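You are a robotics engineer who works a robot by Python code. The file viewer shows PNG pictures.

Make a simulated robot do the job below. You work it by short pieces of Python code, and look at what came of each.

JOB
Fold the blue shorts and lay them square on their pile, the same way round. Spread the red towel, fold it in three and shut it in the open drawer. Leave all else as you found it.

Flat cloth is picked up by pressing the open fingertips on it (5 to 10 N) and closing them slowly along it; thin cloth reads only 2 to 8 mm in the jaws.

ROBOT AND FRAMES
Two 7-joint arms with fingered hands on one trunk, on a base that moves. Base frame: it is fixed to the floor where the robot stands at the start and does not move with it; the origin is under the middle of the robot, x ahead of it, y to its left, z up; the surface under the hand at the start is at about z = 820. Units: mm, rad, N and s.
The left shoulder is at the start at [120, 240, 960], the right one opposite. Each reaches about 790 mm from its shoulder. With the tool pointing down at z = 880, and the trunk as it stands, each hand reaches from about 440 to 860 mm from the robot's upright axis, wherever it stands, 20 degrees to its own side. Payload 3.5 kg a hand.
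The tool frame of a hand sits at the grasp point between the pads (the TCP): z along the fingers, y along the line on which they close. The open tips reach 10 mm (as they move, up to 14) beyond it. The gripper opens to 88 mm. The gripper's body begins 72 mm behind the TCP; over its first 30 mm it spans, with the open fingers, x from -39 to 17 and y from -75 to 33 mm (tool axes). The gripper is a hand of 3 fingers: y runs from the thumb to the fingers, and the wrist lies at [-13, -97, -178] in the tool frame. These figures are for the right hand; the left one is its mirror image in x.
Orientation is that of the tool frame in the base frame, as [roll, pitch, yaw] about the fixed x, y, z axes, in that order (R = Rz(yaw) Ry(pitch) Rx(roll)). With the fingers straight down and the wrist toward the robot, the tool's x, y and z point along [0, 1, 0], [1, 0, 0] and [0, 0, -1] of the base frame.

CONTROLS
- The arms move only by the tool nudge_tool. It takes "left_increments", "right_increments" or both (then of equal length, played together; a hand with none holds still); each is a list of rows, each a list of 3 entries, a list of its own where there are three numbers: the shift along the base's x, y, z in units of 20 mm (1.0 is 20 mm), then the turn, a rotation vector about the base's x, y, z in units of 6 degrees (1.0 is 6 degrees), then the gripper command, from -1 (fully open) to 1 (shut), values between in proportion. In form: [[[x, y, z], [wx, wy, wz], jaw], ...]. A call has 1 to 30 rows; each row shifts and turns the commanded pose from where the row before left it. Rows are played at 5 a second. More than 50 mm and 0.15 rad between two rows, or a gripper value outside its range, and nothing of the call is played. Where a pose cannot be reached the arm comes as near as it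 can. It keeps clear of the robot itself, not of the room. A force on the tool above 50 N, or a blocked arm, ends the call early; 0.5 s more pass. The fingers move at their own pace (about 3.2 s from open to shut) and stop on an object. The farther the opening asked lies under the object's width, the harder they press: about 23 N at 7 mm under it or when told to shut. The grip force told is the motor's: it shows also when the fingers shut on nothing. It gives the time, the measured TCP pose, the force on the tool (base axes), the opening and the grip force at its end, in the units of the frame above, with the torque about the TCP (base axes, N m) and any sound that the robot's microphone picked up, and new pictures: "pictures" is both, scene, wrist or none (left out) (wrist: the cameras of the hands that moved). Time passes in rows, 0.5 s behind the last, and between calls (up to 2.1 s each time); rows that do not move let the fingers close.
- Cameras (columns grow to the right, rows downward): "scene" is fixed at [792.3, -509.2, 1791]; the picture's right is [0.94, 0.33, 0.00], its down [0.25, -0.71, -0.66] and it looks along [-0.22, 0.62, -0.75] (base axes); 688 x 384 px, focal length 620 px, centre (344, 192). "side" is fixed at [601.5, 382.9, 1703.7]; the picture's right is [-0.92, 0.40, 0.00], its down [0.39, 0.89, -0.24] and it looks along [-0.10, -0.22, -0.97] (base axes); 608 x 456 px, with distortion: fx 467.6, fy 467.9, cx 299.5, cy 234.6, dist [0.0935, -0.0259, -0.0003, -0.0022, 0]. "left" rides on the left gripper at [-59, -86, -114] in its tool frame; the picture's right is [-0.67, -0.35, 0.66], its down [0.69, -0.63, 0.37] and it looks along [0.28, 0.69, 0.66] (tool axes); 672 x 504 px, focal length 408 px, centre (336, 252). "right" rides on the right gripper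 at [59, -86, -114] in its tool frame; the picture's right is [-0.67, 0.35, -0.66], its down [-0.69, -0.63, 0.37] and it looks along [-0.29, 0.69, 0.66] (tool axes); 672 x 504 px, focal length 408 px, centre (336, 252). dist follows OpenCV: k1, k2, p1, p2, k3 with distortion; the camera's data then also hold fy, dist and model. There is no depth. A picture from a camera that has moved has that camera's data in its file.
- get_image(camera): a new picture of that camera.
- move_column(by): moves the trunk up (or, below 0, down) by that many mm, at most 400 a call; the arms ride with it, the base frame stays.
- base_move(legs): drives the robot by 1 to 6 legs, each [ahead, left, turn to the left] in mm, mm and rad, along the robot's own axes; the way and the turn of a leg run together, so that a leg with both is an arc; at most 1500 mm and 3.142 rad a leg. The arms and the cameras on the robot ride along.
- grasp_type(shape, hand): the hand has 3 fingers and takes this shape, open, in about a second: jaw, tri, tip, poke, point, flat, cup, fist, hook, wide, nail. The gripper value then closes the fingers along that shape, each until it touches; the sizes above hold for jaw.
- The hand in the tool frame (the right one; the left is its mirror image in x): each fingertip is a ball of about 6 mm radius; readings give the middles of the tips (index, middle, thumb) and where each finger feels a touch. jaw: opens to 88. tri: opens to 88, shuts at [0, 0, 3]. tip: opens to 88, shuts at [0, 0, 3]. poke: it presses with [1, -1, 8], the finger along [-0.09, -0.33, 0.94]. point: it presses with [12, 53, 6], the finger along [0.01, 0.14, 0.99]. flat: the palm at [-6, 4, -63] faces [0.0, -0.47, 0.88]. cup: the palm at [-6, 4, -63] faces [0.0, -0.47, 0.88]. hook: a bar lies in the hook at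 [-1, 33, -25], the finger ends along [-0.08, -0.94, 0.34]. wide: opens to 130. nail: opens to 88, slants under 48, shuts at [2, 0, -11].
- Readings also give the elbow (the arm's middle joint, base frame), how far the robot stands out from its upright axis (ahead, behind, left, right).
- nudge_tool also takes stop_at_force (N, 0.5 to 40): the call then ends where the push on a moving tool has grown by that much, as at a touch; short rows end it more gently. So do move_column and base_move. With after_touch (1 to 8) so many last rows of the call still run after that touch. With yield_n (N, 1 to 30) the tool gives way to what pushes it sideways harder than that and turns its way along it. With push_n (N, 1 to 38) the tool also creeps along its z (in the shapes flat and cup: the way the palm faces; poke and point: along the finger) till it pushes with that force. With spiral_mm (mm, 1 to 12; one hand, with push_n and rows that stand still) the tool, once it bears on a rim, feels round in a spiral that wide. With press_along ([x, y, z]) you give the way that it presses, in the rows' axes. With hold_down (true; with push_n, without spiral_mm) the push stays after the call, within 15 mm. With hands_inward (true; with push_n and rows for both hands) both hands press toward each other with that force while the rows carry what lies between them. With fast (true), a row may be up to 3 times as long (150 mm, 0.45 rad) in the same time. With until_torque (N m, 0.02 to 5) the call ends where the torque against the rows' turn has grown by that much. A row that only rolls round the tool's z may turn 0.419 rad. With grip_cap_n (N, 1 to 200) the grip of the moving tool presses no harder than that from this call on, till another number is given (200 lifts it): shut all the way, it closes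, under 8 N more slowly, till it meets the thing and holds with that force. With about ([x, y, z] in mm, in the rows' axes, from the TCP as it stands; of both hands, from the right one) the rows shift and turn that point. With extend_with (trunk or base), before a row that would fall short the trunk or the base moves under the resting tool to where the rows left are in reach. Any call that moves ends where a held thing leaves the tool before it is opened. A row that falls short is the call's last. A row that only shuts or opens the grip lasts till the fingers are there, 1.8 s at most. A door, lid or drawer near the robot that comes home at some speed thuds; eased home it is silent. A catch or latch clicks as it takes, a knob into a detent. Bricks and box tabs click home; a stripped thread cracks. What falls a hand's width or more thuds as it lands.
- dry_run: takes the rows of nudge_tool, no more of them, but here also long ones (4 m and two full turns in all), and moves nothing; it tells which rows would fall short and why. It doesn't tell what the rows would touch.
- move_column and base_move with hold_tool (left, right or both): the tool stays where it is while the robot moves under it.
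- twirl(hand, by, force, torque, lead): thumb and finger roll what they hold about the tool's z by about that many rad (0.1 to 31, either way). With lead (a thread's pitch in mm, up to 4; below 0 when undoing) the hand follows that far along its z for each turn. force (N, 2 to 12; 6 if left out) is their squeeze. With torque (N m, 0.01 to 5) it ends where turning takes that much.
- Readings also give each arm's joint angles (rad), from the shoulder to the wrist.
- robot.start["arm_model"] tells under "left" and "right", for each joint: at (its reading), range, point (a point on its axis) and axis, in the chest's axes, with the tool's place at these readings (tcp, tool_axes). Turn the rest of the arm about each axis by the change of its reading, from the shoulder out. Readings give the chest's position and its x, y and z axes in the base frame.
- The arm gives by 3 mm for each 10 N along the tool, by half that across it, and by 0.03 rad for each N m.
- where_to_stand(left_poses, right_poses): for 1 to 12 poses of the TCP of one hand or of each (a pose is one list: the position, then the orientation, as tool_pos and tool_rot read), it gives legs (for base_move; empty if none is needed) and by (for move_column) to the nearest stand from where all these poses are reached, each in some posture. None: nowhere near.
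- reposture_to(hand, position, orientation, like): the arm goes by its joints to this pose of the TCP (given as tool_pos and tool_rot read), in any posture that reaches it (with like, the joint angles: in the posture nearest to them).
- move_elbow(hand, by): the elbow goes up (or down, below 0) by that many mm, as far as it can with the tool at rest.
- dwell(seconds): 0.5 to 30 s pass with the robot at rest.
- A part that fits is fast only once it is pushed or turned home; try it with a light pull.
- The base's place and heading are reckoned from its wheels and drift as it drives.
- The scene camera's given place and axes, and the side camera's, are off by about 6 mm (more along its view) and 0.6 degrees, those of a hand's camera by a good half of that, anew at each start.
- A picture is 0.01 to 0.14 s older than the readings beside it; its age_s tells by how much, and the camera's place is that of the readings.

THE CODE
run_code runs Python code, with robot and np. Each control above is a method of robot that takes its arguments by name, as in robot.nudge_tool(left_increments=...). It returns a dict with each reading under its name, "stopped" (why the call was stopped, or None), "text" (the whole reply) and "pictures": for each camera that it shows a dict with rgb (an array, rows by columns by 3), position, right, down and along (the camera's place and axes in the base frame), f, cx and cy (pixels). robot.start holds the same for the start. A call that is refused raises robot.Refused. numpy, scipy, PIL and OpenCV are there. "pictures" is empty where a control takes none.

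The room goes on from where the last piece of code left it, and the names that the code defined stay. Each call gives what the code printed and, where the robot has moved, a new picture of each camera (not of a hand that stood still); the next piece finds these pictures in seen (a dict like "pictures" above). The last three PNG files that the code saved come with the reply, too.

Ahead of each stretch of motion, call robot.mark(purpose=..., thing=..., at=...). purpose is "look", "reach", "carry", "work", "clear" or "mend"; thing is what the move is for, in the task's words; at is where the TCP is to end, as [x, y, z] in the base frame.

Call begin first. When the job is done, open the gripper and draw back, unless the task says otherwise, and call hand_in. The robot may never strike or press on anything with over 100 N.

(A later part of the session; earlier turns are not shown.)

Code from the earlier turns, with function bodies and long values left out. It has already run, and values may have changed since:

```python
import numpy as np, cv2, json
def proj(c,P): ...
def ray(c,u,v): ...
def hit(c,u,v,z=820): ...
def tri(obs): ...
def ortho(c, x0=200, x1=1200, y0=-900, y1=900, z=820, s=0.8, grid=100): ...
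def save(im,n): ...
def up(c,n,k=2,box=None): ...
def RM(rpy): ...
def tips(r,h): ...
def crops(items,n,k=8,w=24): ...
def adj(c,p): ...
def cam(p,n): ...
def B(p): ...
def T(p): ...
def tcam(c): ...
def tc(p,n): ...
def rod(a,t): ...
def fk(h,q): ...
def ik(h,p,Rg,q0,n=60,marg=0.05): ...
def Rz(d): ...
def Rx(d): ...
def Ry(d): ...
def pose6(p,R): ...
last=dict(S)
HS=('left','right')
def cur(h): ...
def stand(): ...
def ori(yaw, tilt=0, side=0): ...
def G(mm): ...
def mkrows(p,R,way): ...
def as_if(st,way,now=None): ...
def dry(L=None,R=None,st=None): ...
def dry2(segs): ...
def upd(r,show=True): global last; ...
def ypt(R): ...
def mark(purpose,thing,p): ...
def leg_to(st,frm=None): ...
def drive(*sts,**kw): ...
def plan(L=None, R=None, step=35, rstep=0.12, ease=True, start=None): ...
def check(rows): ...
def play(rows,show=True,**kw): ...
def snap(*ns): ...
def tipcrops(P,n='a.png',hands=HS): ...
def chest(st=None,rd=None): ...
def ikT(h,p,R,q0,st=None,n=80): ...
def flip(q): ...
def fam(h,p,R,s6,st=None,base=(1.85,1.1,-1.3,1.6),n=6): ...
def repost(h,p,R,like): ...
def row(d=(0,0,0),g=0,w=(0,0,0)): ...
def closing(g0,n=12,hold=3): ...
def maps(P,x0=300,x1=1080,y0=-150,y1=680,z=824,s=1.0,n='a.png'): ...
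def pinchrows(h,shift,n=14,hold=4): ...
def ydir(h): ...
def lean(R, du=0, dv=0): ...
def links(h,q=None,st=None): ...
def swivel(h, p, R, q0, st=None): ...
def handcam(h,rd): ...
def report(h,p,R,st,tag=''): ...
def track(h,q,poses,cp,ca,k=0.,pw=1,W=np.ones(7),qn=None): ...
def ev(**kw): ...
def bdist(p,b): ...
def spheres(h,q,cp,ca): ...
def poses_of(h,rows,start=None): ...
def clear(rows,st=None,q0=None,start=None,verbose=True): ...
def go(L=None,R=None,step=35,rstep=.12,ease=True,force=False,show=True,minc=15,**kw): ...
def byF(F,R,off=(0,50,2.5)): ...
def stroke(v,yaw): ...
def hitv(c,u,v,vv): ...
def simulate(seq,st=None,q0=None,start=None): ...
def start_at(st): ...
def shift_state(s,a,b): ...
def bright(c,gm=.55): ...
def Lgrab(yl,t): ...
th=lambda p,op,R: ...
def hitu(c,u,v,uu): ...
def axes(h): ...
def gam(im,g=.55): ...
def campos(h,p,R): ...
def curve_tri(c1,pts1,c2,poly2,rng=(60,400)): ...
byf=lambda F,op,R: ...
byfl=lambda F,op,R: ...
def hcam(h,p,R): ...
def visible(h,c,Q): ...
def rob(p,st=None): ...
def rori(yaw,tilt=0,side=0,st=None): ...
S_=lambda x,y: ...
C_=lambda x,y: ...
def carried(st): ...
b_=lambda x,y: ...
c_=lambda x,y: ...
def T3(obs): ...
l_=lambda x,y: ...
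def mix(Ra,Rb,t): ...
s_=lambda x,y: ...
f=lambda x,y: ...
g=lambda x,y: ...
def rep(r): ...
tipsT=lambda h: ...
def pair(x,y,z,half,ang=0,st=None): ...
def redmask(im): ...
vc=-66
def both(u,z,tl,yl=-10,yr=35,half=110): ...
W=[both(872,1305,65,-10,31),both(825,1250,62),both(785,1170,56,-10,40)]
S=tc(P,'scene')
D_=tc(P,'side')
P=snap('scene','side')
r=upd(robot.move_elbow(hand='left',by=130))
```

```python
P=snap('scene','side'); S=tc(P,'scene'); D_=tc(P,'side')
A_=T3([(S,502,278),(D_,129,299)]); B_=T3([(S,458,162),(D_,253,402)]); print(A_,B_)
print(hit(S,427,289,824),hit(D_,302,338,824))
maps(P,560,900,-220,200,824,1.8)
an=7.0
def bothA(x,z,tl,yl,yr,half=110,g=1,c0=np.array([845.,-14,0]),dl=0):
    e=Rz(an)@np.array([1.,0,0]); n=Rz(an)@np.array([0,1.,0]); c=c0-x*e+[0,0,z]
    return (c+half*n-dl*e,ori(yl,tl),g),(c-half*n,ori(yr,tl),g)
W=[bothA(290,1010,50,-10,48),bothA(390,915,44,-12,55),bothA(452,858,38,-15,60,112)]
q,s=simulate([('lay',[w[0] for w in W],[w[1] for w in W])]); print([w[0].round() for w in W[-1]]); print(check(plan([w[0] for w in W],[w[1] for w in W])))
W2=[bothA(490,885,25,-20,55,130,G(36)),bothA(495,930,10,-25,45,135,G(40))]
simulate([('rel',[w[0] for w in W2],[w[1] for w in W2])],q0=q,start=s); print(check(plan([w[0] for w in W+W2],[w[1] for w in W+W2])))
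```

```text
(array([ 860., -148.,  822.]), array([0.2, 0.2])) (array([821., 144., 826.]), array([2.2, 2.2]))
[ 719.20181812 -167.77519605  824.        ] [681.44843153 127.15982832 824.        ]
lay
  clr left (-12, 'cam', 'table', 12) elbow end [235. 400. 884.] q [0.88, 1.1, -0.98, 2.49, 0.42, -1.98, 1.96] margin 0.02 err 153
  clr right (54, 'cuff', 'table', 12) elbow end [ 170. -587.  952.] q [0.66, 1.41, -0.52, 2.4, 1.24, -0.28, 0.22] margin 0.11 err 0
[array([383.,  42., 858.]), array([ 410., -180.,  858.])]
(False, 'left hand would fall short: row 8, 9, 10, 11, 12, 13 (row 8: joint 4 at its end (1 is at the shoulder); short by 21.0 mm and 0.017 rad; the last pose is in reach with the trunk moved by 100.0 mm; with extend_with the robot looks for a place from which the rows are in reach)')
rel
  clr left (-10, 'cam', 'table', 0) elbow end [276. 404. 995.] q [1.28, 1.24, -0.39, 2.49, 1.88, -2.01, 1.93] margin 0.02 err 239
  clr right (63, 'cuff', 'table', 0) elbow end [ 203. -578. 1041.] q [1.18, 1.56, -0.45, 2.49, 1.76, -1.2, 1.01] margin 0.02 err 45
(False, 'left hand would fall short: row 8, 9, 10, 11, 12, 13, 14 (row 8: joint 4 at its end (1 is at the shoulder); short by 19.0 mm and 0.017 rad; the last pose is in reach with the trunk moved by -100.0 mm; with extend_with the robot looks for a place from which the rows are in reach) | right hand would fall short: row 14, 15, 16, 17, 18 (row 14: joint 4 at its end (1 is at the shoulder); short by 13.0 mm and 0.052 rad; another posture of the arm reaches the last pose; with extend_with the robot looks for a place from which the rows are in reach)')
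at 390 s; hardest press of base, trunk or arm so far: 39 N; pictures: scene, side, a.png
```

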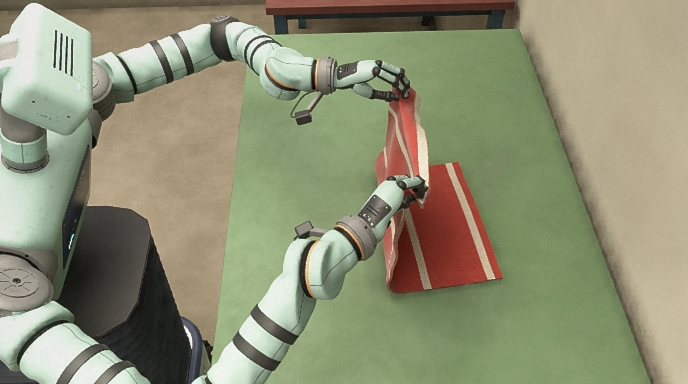

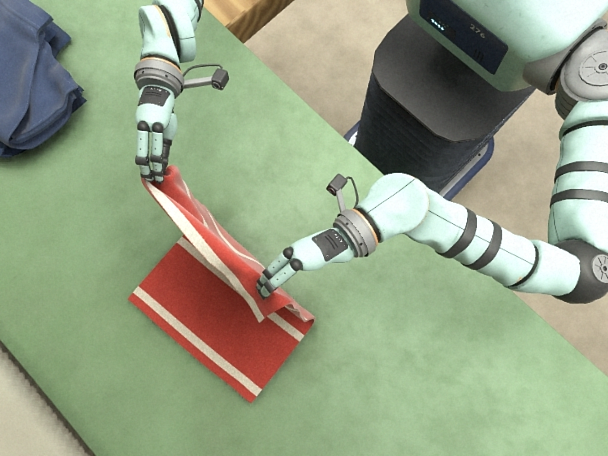

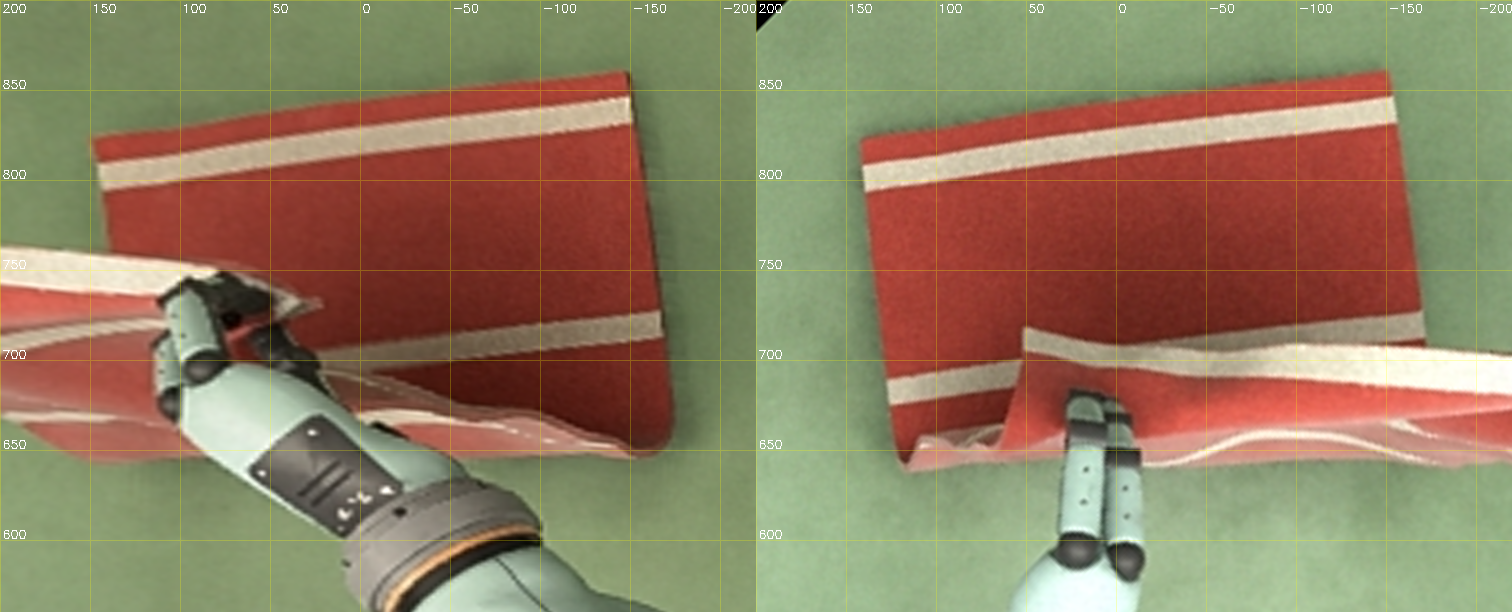

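```python
for ST in [(-125,-25,0),(-150,-25,0)]:
  for yl,tl in [(-30,30),(-45,30)]:
    print(ST,yl,tl)
    s0=carried(ST); vc=-25
    WL=[((490,vc+110,990),ori(-20,45),1),((410,vc+110,900),ori(yl+5,36),1),((373,vc+111,856),ori(yl,tl),1)]
    WR=[((470,vc-110,990),ori(48,48),1),((385,vc-110,900),ori(55,38),1),((347,vc-111,853),ori(60,30),1)]
    RL_=[((335,vc+135,885),ori(yl-5,tl),G(40)),((300,vc+160,860),ori(-45,38),G(50))]
    RR_=[((315,vc-140,885),ori(55,32),G(40)),((300,vc-160,860),ori(45,38),G(50))]
    q,s=simulate([('lay',WL,WR),('rel',RL_,RR_)],st=ST,start=s0)
```

```text
(-125, -25, 0) -30 30
lay
  clr left (83, 'cuff', 'table', 11) elbow end [166. 463. 973.] q [1.15, 1.32, -0.96, 2.49, 0.58, -1.14, 1.61] margin 0.02 err 9
  clr right (75, 'cuff', 'table', 11) elbow end [ 117. -534.  957.] q [0.84, 1.38, -0.6, 2.34, 1.39, -0.5, 0.26] margin 0.18 err 0
rel
  clr left (88, 'cuff', 'table', 5) elbow end [  47.  507. 1059.] q [0.49, 1.81, -0.57, 2.49, -0.43, -0.44, 2.09] margin 0.02 err 91
  clr right (76, 'fore1', 'drawer', 5) elbow end [   3. -556.  929.] q [0.11, 1.35, -0.02, 2.49, 0.76, -0.47, 0.75] margin 0.02 err 51
(-125, -25, 0) -45 30
lay
  clr left (78, 'cuff', 'table', 11) elbow end [ 146.  478. 1004.] q [1.18, 1.45, -1.01, 2.41, 0.59, -0.61, 1.27] margin 0.10 err 0
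  clr right (75, 'cuff', 'table', 11) elbow end [ 117. -534.  957.] q [0.84, 1.38, -0.6, 2.34, 1.39, -0.5, 0.26] margin 0.18 err 0
rel
  clr left (89, 'cuff', 'table', 5) elbow end [  42.  510. 1046.] q [0.35, 1.76, -0.41, 2.49, -0.33, -0.42, 1.97] margin 0.02 err 64
  clr right (76, 'fore1', 'drawer', 5) elbow end [   3. -557.  930.] q [0.11, 1.35, -0.02, 2.49, 0.76, -0.47, 0.75] margin 0.02 err 51
(-150, -25, 0) -30 30
lay
  clr left (87, 'cuff', 'table', 11) elbow end [148. 459. 974.] q [1.19, 1.3, -0.97, 2.42, 0.59, -1.07, 1.56] margin 0.09 err 0
  clr right (75, 'cuff', 'table', 11) elbow end [ 106. -527.  953.] q [0.91, 1.34, -0.64, 2.25, 1.49, -0.51, 0.15] margin 0.27 err 0
rel
  clr left (99, 'cuff', 'table', 0) elbow end [  35.  509. 1029.] q [0.59, 1.7, -0.59, 2.49, -0.18, -0.38, 1.81] margin 0.02 err 43
  clr right (77, 'elbow', 'drawer', 5) elbow end [   3. -554.  928.] q [0.26, 1.35, -0.13, 2.49, 0.8, -0.47, 0.73] margin 0.02 err 11
(-150, -25, 0) -45 30
lay
  clr left (78, 'cuff', 'table', 11) elbow end [ 133.  471. 1005.] q [1.25, 1.42, -1.06, 2.32, 0.63, -0.56, 1.21] margin 0.20 err 0
  clr right (75, 'cuff', 'table', 11) elbow end [ 106. -527.  953.] q [0.91, 1.34, -0.64, 2.25, 1.49, -0.51, 0.15] margin 0.27 err 0
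rel
  clr left (89, 'cuff', 'table', 0) elbow end [  31.  510. 1020.] q [0.51, 1.67, -0.51, 2.49, -0.08, -0.37, 1.69] margin 0.02 err 22
  clr right (78, 'elbow', 'drawer', 5) elbow end [   3. -554.  929.] q [0.26, 1.35, -0.13, 2.49, 0.79, -0.47, 0.74] margin 0.02 err 11
at 390 s; hardest press of base, trunk or arm so far: 39 N; pictures: none, as the robot has not moved
```

```python
ST=(-200,-25,0); vc=-25
L1=[((645,43,962),ori(-22,40),1)]; R1=[((635,-177,962),ori(48,42),1)]
q,s=simulate([('lower',L1,R1)]); print(check(plan(L1,R1)))
d=np.array([ST[0]-stand()[0],ST[1]-stand()[1],0]); s0={h:(s[h][0]+d,s[h][1]) for h in HS}; print({h:s0[h][0].round() for h in HS})
WL=[((420,vc+110,900),ori(-26,38),1),((373,vc+111,857),ori(-30,35),1)]
WR=[((400,vc-110,900),ori(55,38),1),((347,vc-111,853),ori(60,35),1)]
RL_=[((330,vc+130,880),ori(-35,38),G(40)),((290,vc+160,860),ori(-40,42),G(50))]
RR_=[((310,vc-140,880),ori(52,38),G(40)),((290,vc-160,860),ori(40,42),G(50))]
GL=[((320,vc+135,832),ori(-35,45),G(50))]; GR=[((320,vc-135,832),ori(35,45),G(50))]
simulate([('lay',WL,WR),('rel',RL_,RR_),('grip',GL,GR)],st=ST,start=s0,q0=q);
```

```text
lower
  clr left (123, 'elbow', 'table', 5) elbow end [ 318.  364. 1001.] q [1.49, 1.12, -0.97, 1.89, 0.68, -0.91, 1.39] margin 0.63 err 0
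  clr right (77, 'elbow', 'table', 5) elbow end [ 302. -502.  952.] q [1.27, 1.05, -0.64, 1.68, 1.63, -0.57, 0.04] margin 0.84 err 0
(True, 'every row is in reach')
{'left': array([487.,  85., 962.]), 'right': array([ 477., -135.,  962.])}
lay
  clr left (82, 'cuff', 'table', 6) elbow end [106. 450. 960.] q [1.17, 1.24, -0.96, 2.25, 0.45, -0.9, 1.5] margin 0.26 err 0
  clr right (66, 'cuff', 'table', 6) elbow end [  73. -510.  923.] q [0.91, 1.21, -0.61, 2.05, 1.73, -0.5, -0.18] margin 0.47 err 0
rel
  clr left (92, 'cuff', 'table', 0) elbow end [  2. 505. 987.] q [0.64, 1.54, -0.62, 2.45, -0.09, -0.46, 1.7] margin 0.06 err 0
  clr right (33, 'fore1', 'drawer', 5) elbow end [ -34. -530.  870.] q [0.35, 1.14, -0.16, 2.43, 0.78, -0.58, 0.67] margin 0.08 err 0
grip
  clr left (91, 'cuff', 'table', 3) elbow end [ 31. 482. 919.] q [0.71, 1.29, -0.73, 2.36, -0.11, -0.64, 1.62] margin 0.07 err 0
  clr right (-18, 'fore1', 'drawer', 3) elbow end [ -22. -479.  802.] q [0.41, 0.87, -0.27, 2.34, 0.58, -0.67, 0.66] margin 0.09 err 0
at 390 s; hardest press of base, trunk or arm so far: 39 N; pictures: scene, side
```

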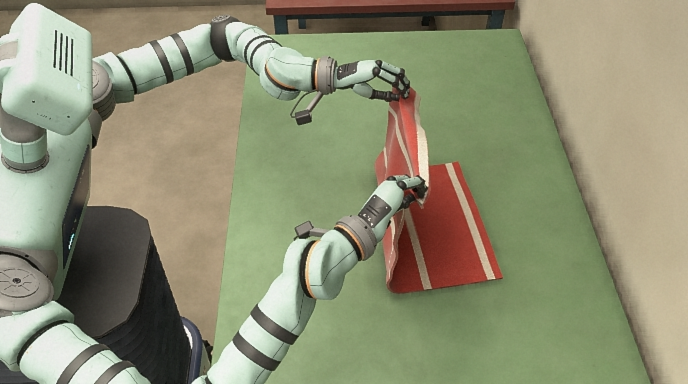

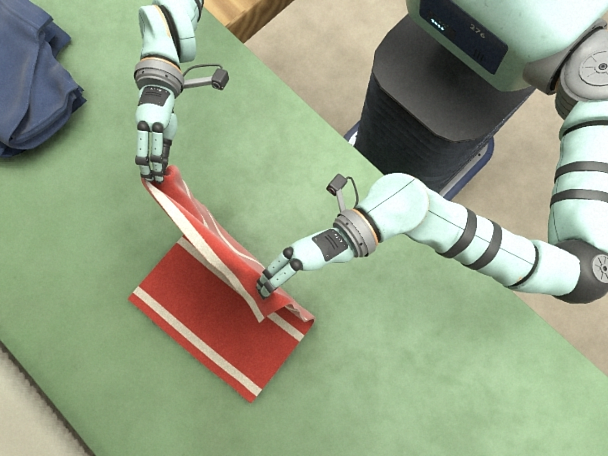

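```python
def qelbow(h,z,p=None,R=None,q=None,st=None):
    p0,R0_=cur(h); p=p0 if p is None else p; R=R0_ if R is None else R
    o=swivel(h,p,R,np.array(last[h+'_joint angles']) if q is None else q,st); b=min(o,key=lambda a:abs(a[0][2]-z)); return b[2]
for zr in (1050,1100):
    ST=(-200,-10,0); vc=-10
    q0={'left':np.array(last['left_joint angles']),'right':qelbow('right',zr)}; print(zr,q0['right'])
    q,s=simulate([('lower',L1,R1)],q0=q0)
    d=np.array([ST[0]-stand()[0],ST[1]-stand()[1],0]); s0={h:(s[h][0]+d,s[h][1]) for h in HS}
    WL=[((420,vc+110,900),ori(-26,38),1),((373,vc+111,857),ori(-30,35),1)]
    WR=[((400,vc-110,900),ori(55,38),1),((347,vc-111,853),ori(60,35),1)]
    RL_=[((330,vc+130,880),ori(-35,38),G(40)),((290,vc+160,860),ori(-40,42),G(50))]
    RR_=[((310,vc-140,880),ori(52,38),G(40)),((290,vc-160,860),ori(40,42),G(50))]
    GL=[((320,vc+135,832),ori(-35,45),G(50))]; GR=[((320,vc-135,832),ori(35,45),G(50))]
    simulate([('lay',WL,WR),('rel',RL_,RR_),('grip',GL,GR)],st=ST,start=s0,q0=q);
```

```text
1050 [ 1.68  1.2  -1.02  1.61  1.05 -0.21  0.72]
lower
  clr left (123, 'elbow', 'table', 5) elbow end [ 318.  364. 1001.] q [1.49, 1.12, -0.97, 1.89, 0.68, -0.91, 1.39] margin 0.63 err 0
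  clr right (143, 'cam', 'table', 5) elbow end [ 298. -498. 1104.] q [2.01, 1.27, -1.76, 1.69, 1.17, 0.14, 0.58] margin 0.80 err 0
lay
  clr left (82, 'cuff', 'table', 6) elbow end [106. 465. 960.] q [1.17, 1.24, -0.96, 2.25, 0.45, -0.9, 1.5] margin 0.26 err 0
  clr right (66, 'cuff', 'table', 6) elbow end [ 102. -487. 1062.] q [1.72, 1.44, -1.68, 2.07, 1.1, 0.14, 0.35] margin 0.44 err 0
rel
  clr left (92, 'cuff', 'table', 0) elbow end [  2. 520. 987.] q [0.64, 1.54, -0.62, 2.45, -0.09, -0.46, 1.7] margin 0.06 err 0
  clr right (52, 'fore1', 'drawer', 5) elbow end [ -27. -525.  897.] q [0.38, 1.24, -0.23, 2.43, 0.62, -0.51, 0.85] margin 0.08 err 0
grip
  clr left (91, 'cuff', 'table', 3) elbow end [ 31. 497. 919.] q [0.71, 1.29, -0.73, 2.36, -0.11, -0.64, 1.62] margin 0.07 err 0
  clr right (-4, 'fore1', 'drawer', 3) elbow end [ -13. -480.  823.] q [0.44, 0.96, -0.34, 2.34, 0.45, -0.63, 0.83] margin 0.09 err 0
1100 [ 1.95  1.26 -1.44  1.61 -0.27 -0.11  2.16]
lower
  clr left (123, 'elbow', 'table', 5) elbow end [ 318.  364. 1001.] q [1.49, 1.12, -0.97, 1.89, 0.68, -0.91, 1.39] margin 0.63 err 0
  clr right (143, 'cam', 'table', 5) elbow end [ 298. -509. 1072.] q [1.82, 1.28, -1.49, 1.7, -0.35, 0.06, 2.05] margin 0.82 err 0
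lay
  clr left (82, 'cuff', 'table', 6) elbow end [106. 465. 960.] q [1.17, 1.24, -0.96, 2.25, 0.45, -0.9, 1.5] margin 0.26 err 0
  clr right (66, 'cuff', 'table', 6) elbow end [  93. -497. 1028.] q [1.45, 1.43, -1.34, 2.07, -0.44, 0.07, 1.88] margin 0.44 err 0
rel
  clr left (92, 'cuff', 'table', 0) elbow end [  2. 520. 987.] q [0.64, 1.54, -0.62, 2.45, -0.09, -0.46, 1.7] margin 0.06 err 0
  clr right (78, 'cuff', 'table', 0) elbow end [  17. -532. 1035.] q [1.05, 1.66, -1.11, 2.47, -0.42, -0.53, 2.13] margin 0.05 err 0
grip
  clr left (91, 'cuff', 'table', 3) elbow end [ 31. 497. 919.] q [0.71, 1.29, -0.73, 2.36, -0.11, -0.64, 1.62] margin 0.07 err 0
  clr right (91, 'cuff', 'table', 3) elbow end [  57. -516.  980.] q [1.05, 1.44, -1.16, 2.37, -0.34, -0.74, 2.05] margin 0.06 err 0
at 390 s; hardest press of base, trunk or arm so far: 39 N; pictures: none, as the robot has not moved
```

```python
for ST,vc in [((-215,50,0),0),((-225,70,0),5)]:
    print(ST)
    L1=[((650,10,962),ori(-22,30),1)]; R1=[((642,-210,962),ori(45,28),1)]
    q,s=simulate([('lower',L1,R1)])
    d=np.array([ST[0]-stand()[0],ST[1]-stand()[1],0]); s0={h:(s[h][0]+d,s[h][1]) for h in HS}; print({h:s0[h][0].round() for h in HS})
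    WL=[((420,vc+110,900),ori(-26,32),1),((373,vc+111,857),ori(-28,32),1)]
    WR=[((400,vc-110,900),ori(50,27),1),((347,vc-111,853),ori(55,25),1)]
    RL_=[((330,vc+130,880),ori(-32,32),G(40)),((290,vc+155,860),ori(-35,35),G(50))]
    RR_=[((310,vc-135,880),ori(45,28),G(40)),((290,vc-155,860),ori(35,32),G(50))]
    GL=[((320,vc+135,832),ori(-30,38),G(50))]; GR=[((320,vc-135,832),ori(30,38),G(50))]
    simulate([('lay',WL,WR),('rel',RL_,RR_),('grip',GL,GR)],st=ST,start=s0,q0=q);
```

```text
(-215, 50, 0)
lower
  clr left (140, 'elbow', 'table', 6) elbow end [ 345.  327. 1020.] q [1.64, 1.01, -1.02, 1.76, 0.99, -1.07, 1.27] margin 0.71 err 0
  clr right (97, 'elbow', 'table', 0) elbow end [ 310. -501.  989.] q [1.41, 1.1, -0.71, 1.59, 1.75, -0.88, 0.16] margin 0.91 err 0
{'left': array([477., 127., 962.]), 'right': array([469., -93., 962.])}
lay
  clr left (87, 'cuff', 'table', 6) elbow end [136. 479. 946.] q [1.3, 1.04, -1.01, 2.16, 0.59, -1.12, 1.52] margin 0.35 err 0
  clr right (86, 'cuff', 'table', 6) elbow end [  53. -446.  957.] q [0.97, 1.32, -0.62, 2.0, 1.78, -0.66, -0.04] margin 0.51 err 0
rel
  clr left (97, 'cuff', 'table', 0) elbow end [ 65. 544. 965.] q [1.07, 1.33, -0.91, 2.47, 0.42, -0.93, 1.54] margin 0.04 err 0
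  clr right (98, 'cuff', 'table', 0) elbow end [ -37. -482.  969.] q [0.42, 1.48, -0.22, 2.38, 0.82, -0.55, 0.94] margin 0.13 err 0
grip
  clr left (100, 'cuff', 'table', 3) elbow end [ 84. 514. 910.] q [1.02, 1.12, -0.94, 2.35, 0.27, -1.05, 1.58] margin 0.06 err 0
  clr right (42, 'elbow', 'drawer', 3) elbow end [ -25. -451.  874.] q [0.46, 1.15, -0.29, 2.32, 0.57, -0.69, 0.95] margin 0.14 err 0
(-225, 70, 0)
lower
  clr left (140, 'elbow', 'table', 6) elbow end [ 345.  327. 1020.] q [1.64, 1.01, -1.02, 1.76, 0.99, -1.07, 1.27] margin 0.71 err 0
  clr right (97, 'elbow', 'table', 0) elbow end [ 310. -501.  989.] q [1.41, 1.1, -0.71, 1.59, 1.75, -0.88, 0.16] margin 0.91 err 0
{'left': array([467., 147., 962.]), 'right': array([459., -73., 962.])}
lay
  clr left (87, 'cuff', 'table', 6) elbow end [137. 484. 943.] q [1.33, 0.99, -1.03, 2.11, 0.59, -1.13, 1.51] margin 0.41 err 0
  clr right (86, 'cuff', 'table', 6) elbow end [  41. -427.  954.] q [0.95, 1.31, -0.58, 1.95, 1.88, -0.7, -0.14] margin 0.57 err 0
rel
  clr left (97, 'cuff', 'table', 0) elbow end [ 72. 551. 956.] q [1.12, 1.26, -0.94, 2.43, 0.45, -0.97, 1.53] margin 0.08 err 0
  clr right (98, 'cuff', 'table', 0) elbow end [ -51. -464.  979.] q [0.4, 1.52, -0.2, 2.33, 0.87, -0.47, 0.86] margin 0.19 err 0
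grip
  clr left (100, 'cuff', 'table', 3) elbow end [ 88. 520. 905.] q [1.06, 1.06, -0.96, 2.31, 0.29, -1.07, 1.57] margin 0.10 err 0
  clr right (55, 'elbow', 'drawer', 3) elbow end [ -38. -434.  880.] q [0.44, 1.17, -0.26, 2.27, 0.63, -0.63, 0.87] margin 0.19 err 0
at 390 s; hardest press of base, trunk or arm so far: 39 N; pictures: none, as the robot has not moved
```

```python
ST=(-225,70,0); vc=5
L1=[((668,-16,962),ori(-22,32),1)]; R1=[((656,-236,962),ori(45,30),1)]
mark('work','red towel',(473,-99,962))
r=go(L=L1,R=R1,step=24,show=False)
if not r['stopped']: r=drive(ST)
print(T(last['left_elbow']).round(),T(last['right_elbow']).round())
P=snap('scene','side')
maps(P,300,900,-220,220,824,1.5)
```

```text
t 394.4 stopped: None stand [-2.189e+02  7.370e+01  2.000e-01] chest [-168.5, 14.0, 1017.4]
   left [489.8 130.1 962.1] z [ 0.49 -0.2  -0.85] y [ 0.79 -0.31  0.53] F [-0.2 -1.2 -1.5] gap 6.6 grip 22.6 q [1.66, 0.92, -1.02, 1.68, 0.92, -1.05, 1.28]
   right [480.1 -89.6 961.7] z [ 0.35  0.36 -0.87] y [0.61 0.62 0.5 ] F [ 1.4  0.6 -1.5] gap 4.8 grip 23.2 q [1.37, 1.11, -0.65, 1.52, 1.84, -0.86, 0.02]
[ 177.  446. 1013.] [ 130. -363.  982.]
at 395 s; hardest press of base, trunk or arm so far: 39 N; pictures: scene, right, left, side, a.png
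```

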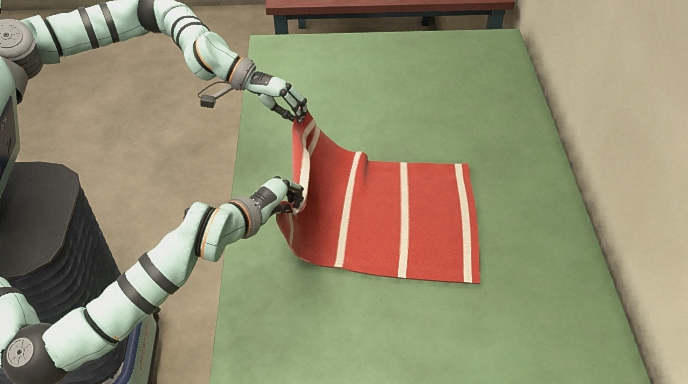

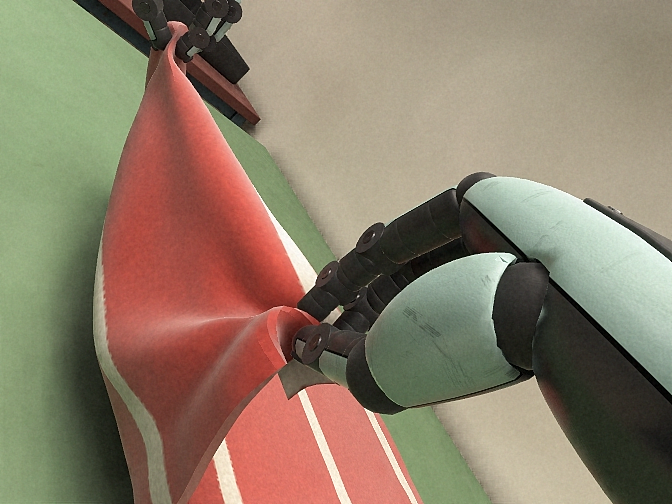

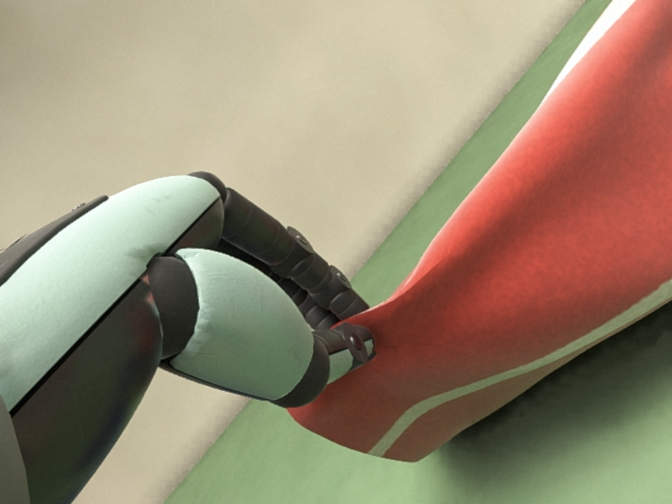

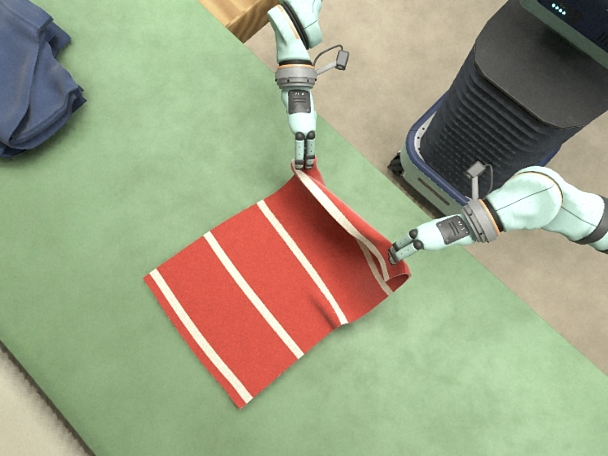

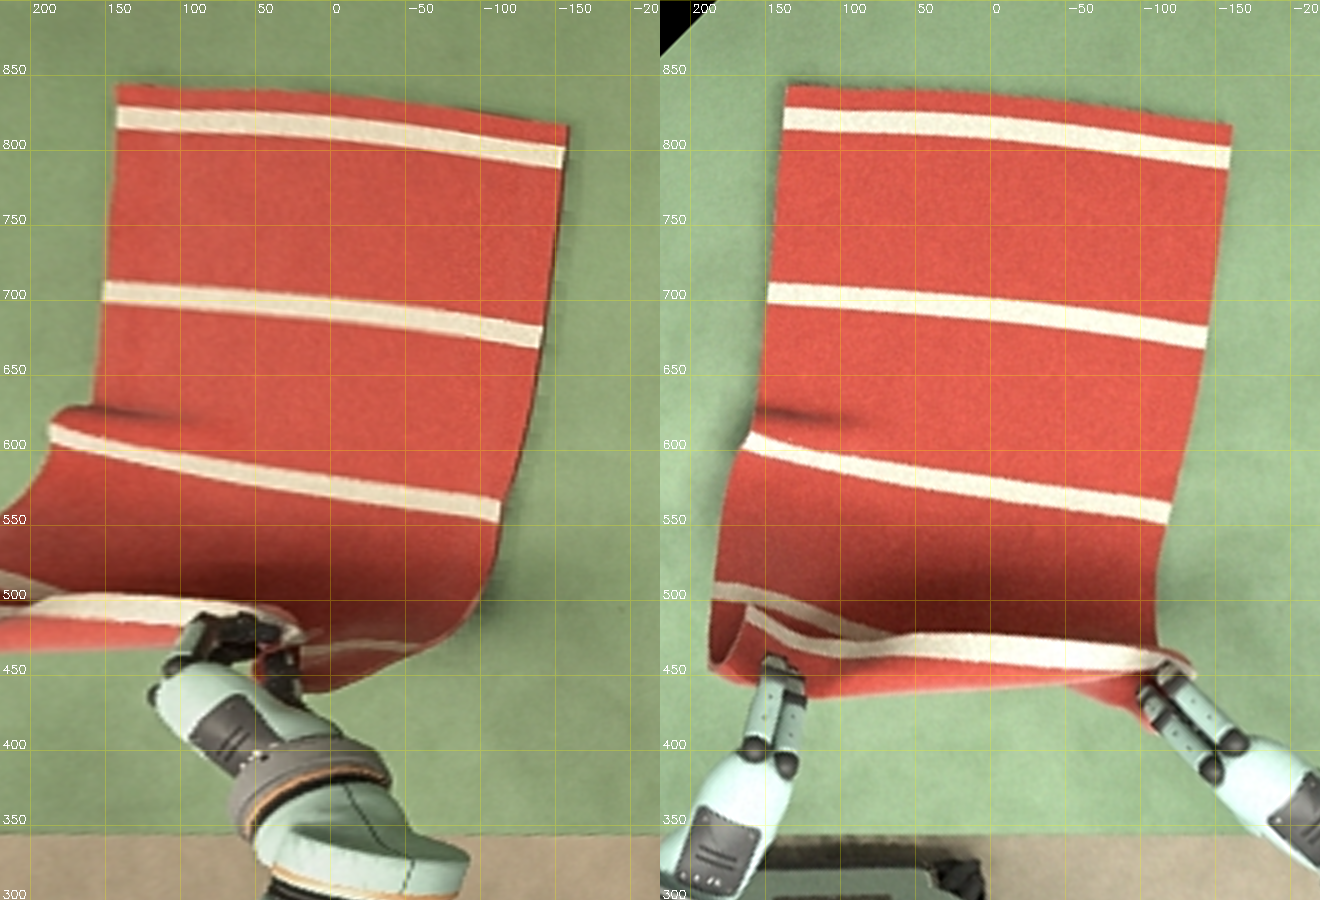

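```python
vc=-15
WL=[((415,vc+120,900),ori(-26,32),1),((366,vc+111,857),ori(-28,32),1)]
WR=[((410,vc-98,900),ori(50,27),1),((350,vc-109,853),ori(55,25),1)]
RL_=[((330,vc+130,880),ori(-32,32),G(40)),((290,vc+155,860),ori(-35,35),G(50))]
RR_=[((310,vc-135,880),ori(45,28),G(40)),((290,vc-155,860),ori(35,32),G(50))]
GL=[((320,vc+135,832),ori(-30,38),G(50))]; GR=[((320,vc-135,832),ori(30,38),G(50))]
simulate([('lay',WL,WR),('rel',RL_,RR_),('grip',GL,GR)])
mark('work','red towel',WR[-1][0])
r=go(L=WL,R=WR,step=20)
print(T(last['left_elbow']).round(),T(last['right_elbow']).round())
P=snap('scene','side','left','right')
maps(P,260,900,-220,220,824,1.5)
```

```text
lay
  clr left (91, 'cuff', 'table', 7) elbow end [152. 469. 936.] q [1.35, 0.91, -1.05, 2.12, 0.59, -1.22, 1.56] margin 0.39 err 0
  clr right (85, 'cuff', 'table', 7) elbow end [  34. -432.  955.] q [0.87, 1.35, -0.5, 1.94, 1.97, -0.71, -0.24] margin 0.58 err 0
rel
  clr left (100, 'cuff', 'table', 0) elbow end [ 94. 536. 944.] q [1.17, 1.17, -0.98, 2.43, 0.47, -1.08, 1.55] margin 0.08 err 0
  clr right (97, 'cuff', 'table', 0) elbow end [ -64. -465. 1005.] q [0.18, 1.61, -0.04, 2.31, 0.86, -0.33, 0.82] margin 0.21 err 0
grip
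  clr left (100, 'cuff', 'table', 3) elbow end [107. 505. 897.] q [1.11, 0.98, -1.0, 2.3, 0.3, -1.16, 1.59] margin 0.10 err 0
  clr right (60, 'fore1', 'drawer', 3) elbow end [ -51. -443.  895.] q [0.34, 1.24, -0.17, 2.27, 0.66, -0.53, 0.83] margin 0.21 err 0
t 397.8 stopped: None stand [-2.187e+02  7.370e+01  2.000e-01] chest [-168.9, 13.8, 1017.2]
   left [365.8  96.1 857.6] z [ 0.47 -0.25 -0.85] y [ 0.75 -0.4   0.53] F [ 0.1 -0.3 -1. ] gap 6.6 grip 23.2 q [1.36, 0.91, -1.05, 2.13, 0.59, -1.23, 1.57]
   right [ 349.9 -124.5  853.2] z [ 0.25  0.34 -0.91] y [0.52 0.74 0.42] F [ 0.9  2.6 -0.9] gap 4.7 grip 22.9 q [0.86, 1.35, -0.49, 1.94, 1.97, -0.71, -0.24]
[151. 470. 936.] [  32. -432.  956.]
at 398 s; hardest press of base, trunk or arm so far: 39 N; pictures: scene, right, left, side, a.png
```

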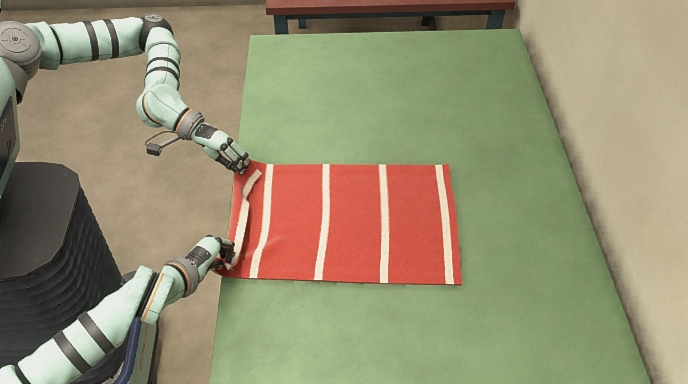

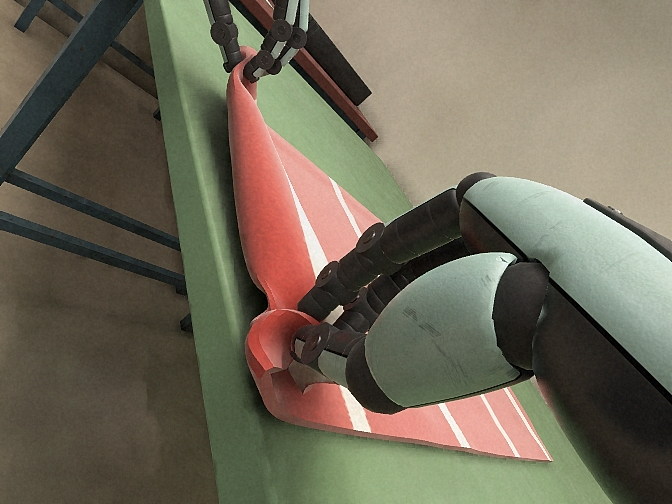

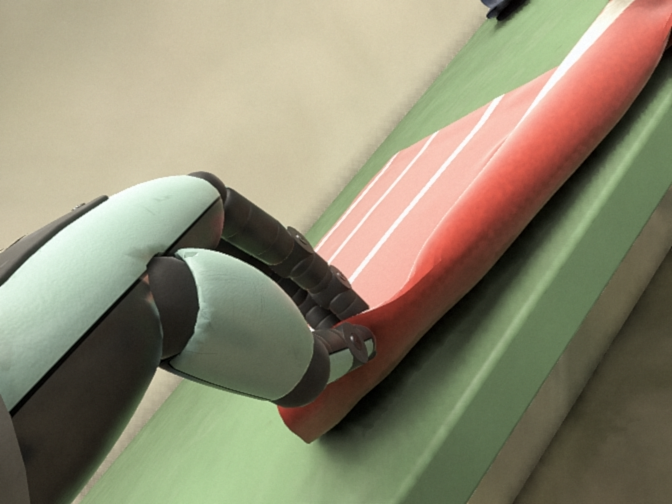

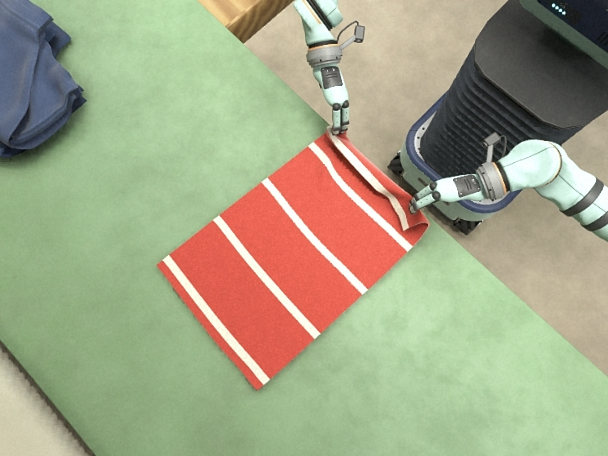

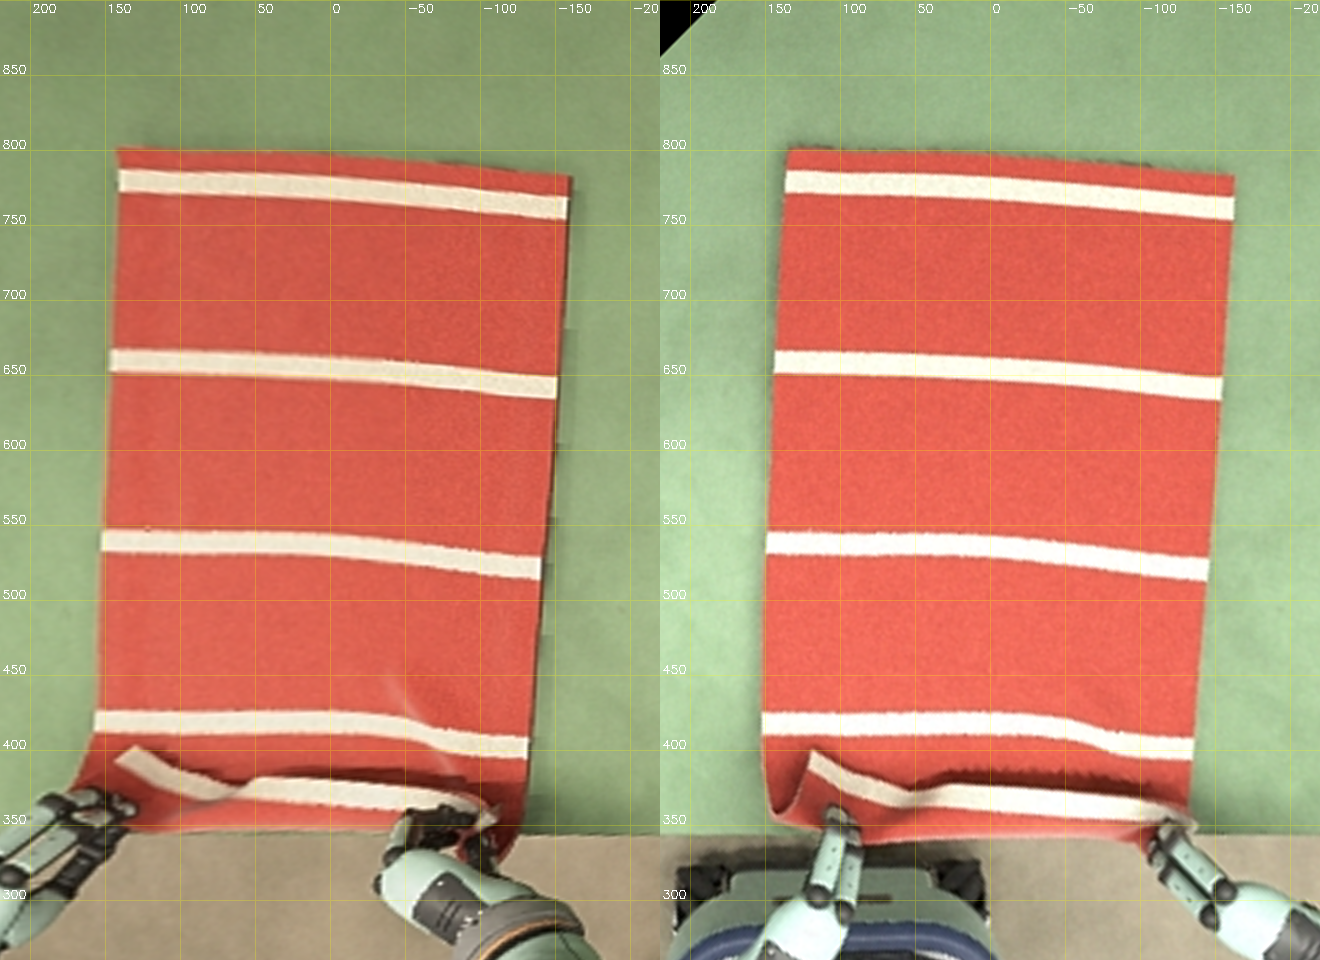

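```python
pl,Rl=cur('left'); pr,Rr=cur('right')
RL_=[(pl-25*Rl[:,2]+[-8,3,0],Rl,G(44)),((325,135,915),ori(-30,22),G(48)),((305,160,925),ori(-32,15),G(50))]
RR_=[(pr-25*Rr[:,2]+[-8,-3,0],Rr,G(44)),((315,-155,912),ori(45,18),G(48)),((295,-178,922),ori(38,12),G(50))]
simulate([('rel',RL_,RR_)]); print(check(plan(RL_,RR_)))
mark('clear','red towel',RR_[-1][0])
r=play({h:[row(g=x) for x in (.7,.4,.15,G(42),G(42),G(42))] for h in HS},show=False)
r=go(L=RL_,R=RR_,step=18)
P=snap('scene','side','left','right')
maps(P,240,860,-220,220,824,1.5)
```

```text
rel
  clr left (102, 'cuff', 'table', 0) elbow end [ 122.  521. 1036.] q [1.59, 1.23, -0.97, 2.28, 1.36, -1.31, 1.36] margin 0.23 err 0
  clr right (95, 'cuff', 'table', 0) elbow end [ -25. -449. 1075.] q [0.97, 1.79, -0.49, 2.18, 1.9, -0.81, 0.39] margin 0.33 err 0
(True, 'every row is in reach')
t 402.9 stopped: None stand [-2.188e+02  7.370e+01  2.000e-01] chest [-169.0, 13.9, 1016.7]
   left [305.4 159.9 925.1] z [ 0.22 -0.14 -0.97] y [ 0.82 -0.51  0.26] F [ 0.7 -2.4 -1.2] gap 48.6 grip 0.1 q [1.6, 1.24, -0.98, 2.28, 1.36, -1.29, 1.36]
   right [ 295.1 -177.4  921.9] z [ 0.17  0.13 -0.98] y [0.77 0.6  0.21] F [ 1.5  1.7 -1.1] gap 48.2 grip 0.1 q [0.95, 1.8, -0.48, 2.19, 1.9, -0.8, 0.39]
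at 403 s; hardest press of base, trunk or arm so far: 39 N; pictures: scene, right, left, side, a.png
```

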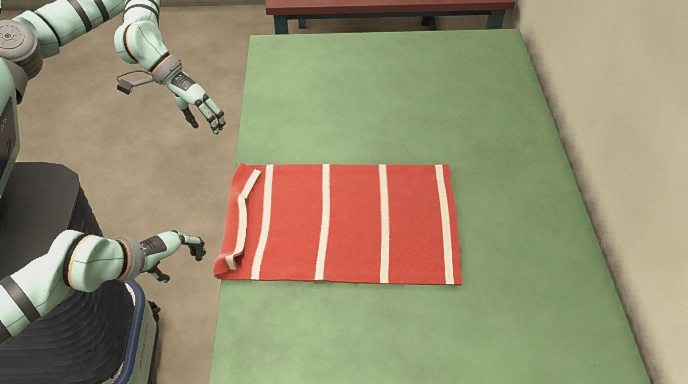

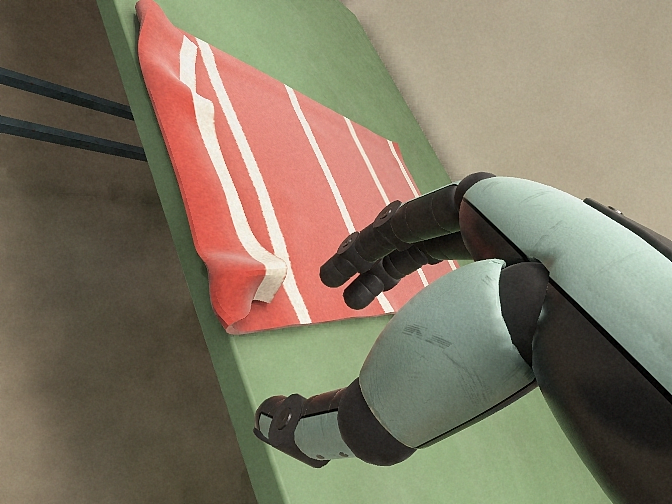

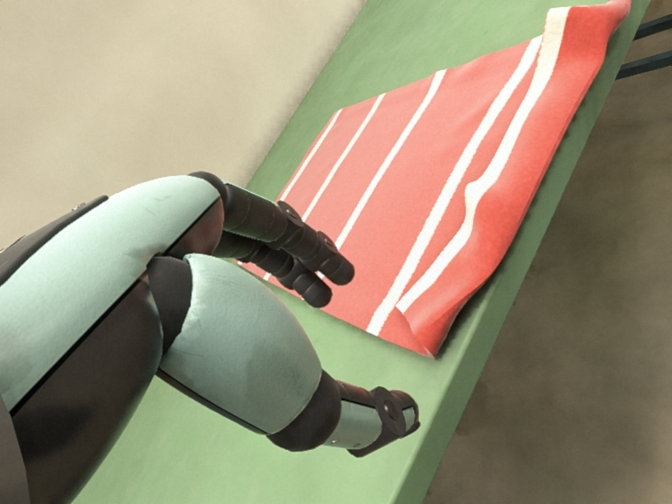

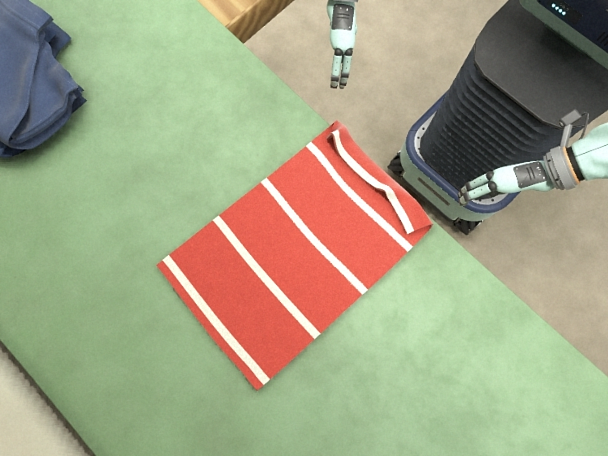

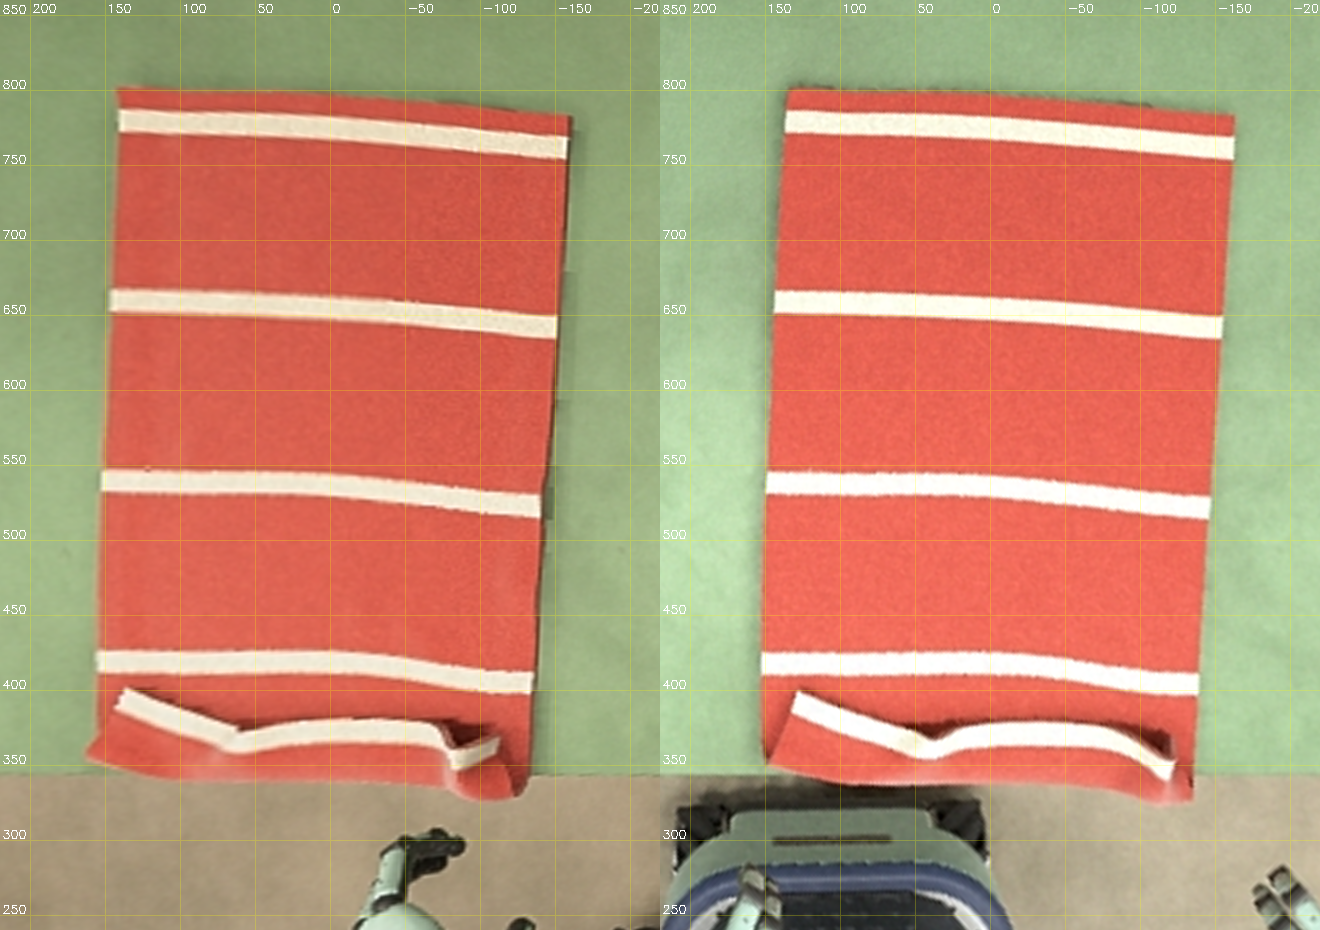

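```python
PF=P
up(gam(P['right']['rgb'],.9),'a.png',3,(110,0,400,380)); up(gam(P['left']['rgb'],1.1),'b.png',3,(330,0,660,380))
im1=cv2.resize(P['scene']['rgb'][150:290,200:290],None,fx=7,fy=7,interpolation=cv2.INTER_CUBIC)
im2=cv2.resize(P['side']['rgb'][110:250,310:445],None,fx=7,fy=7,interpolation=cv2.INTER_CUBIC)
save(np.hstack([im1,im2]),'c.png')
```

```text
at 403 s; hardest press of base, trunk or arm so far: 39 N; pictures: a.png, b.png, c.png
```

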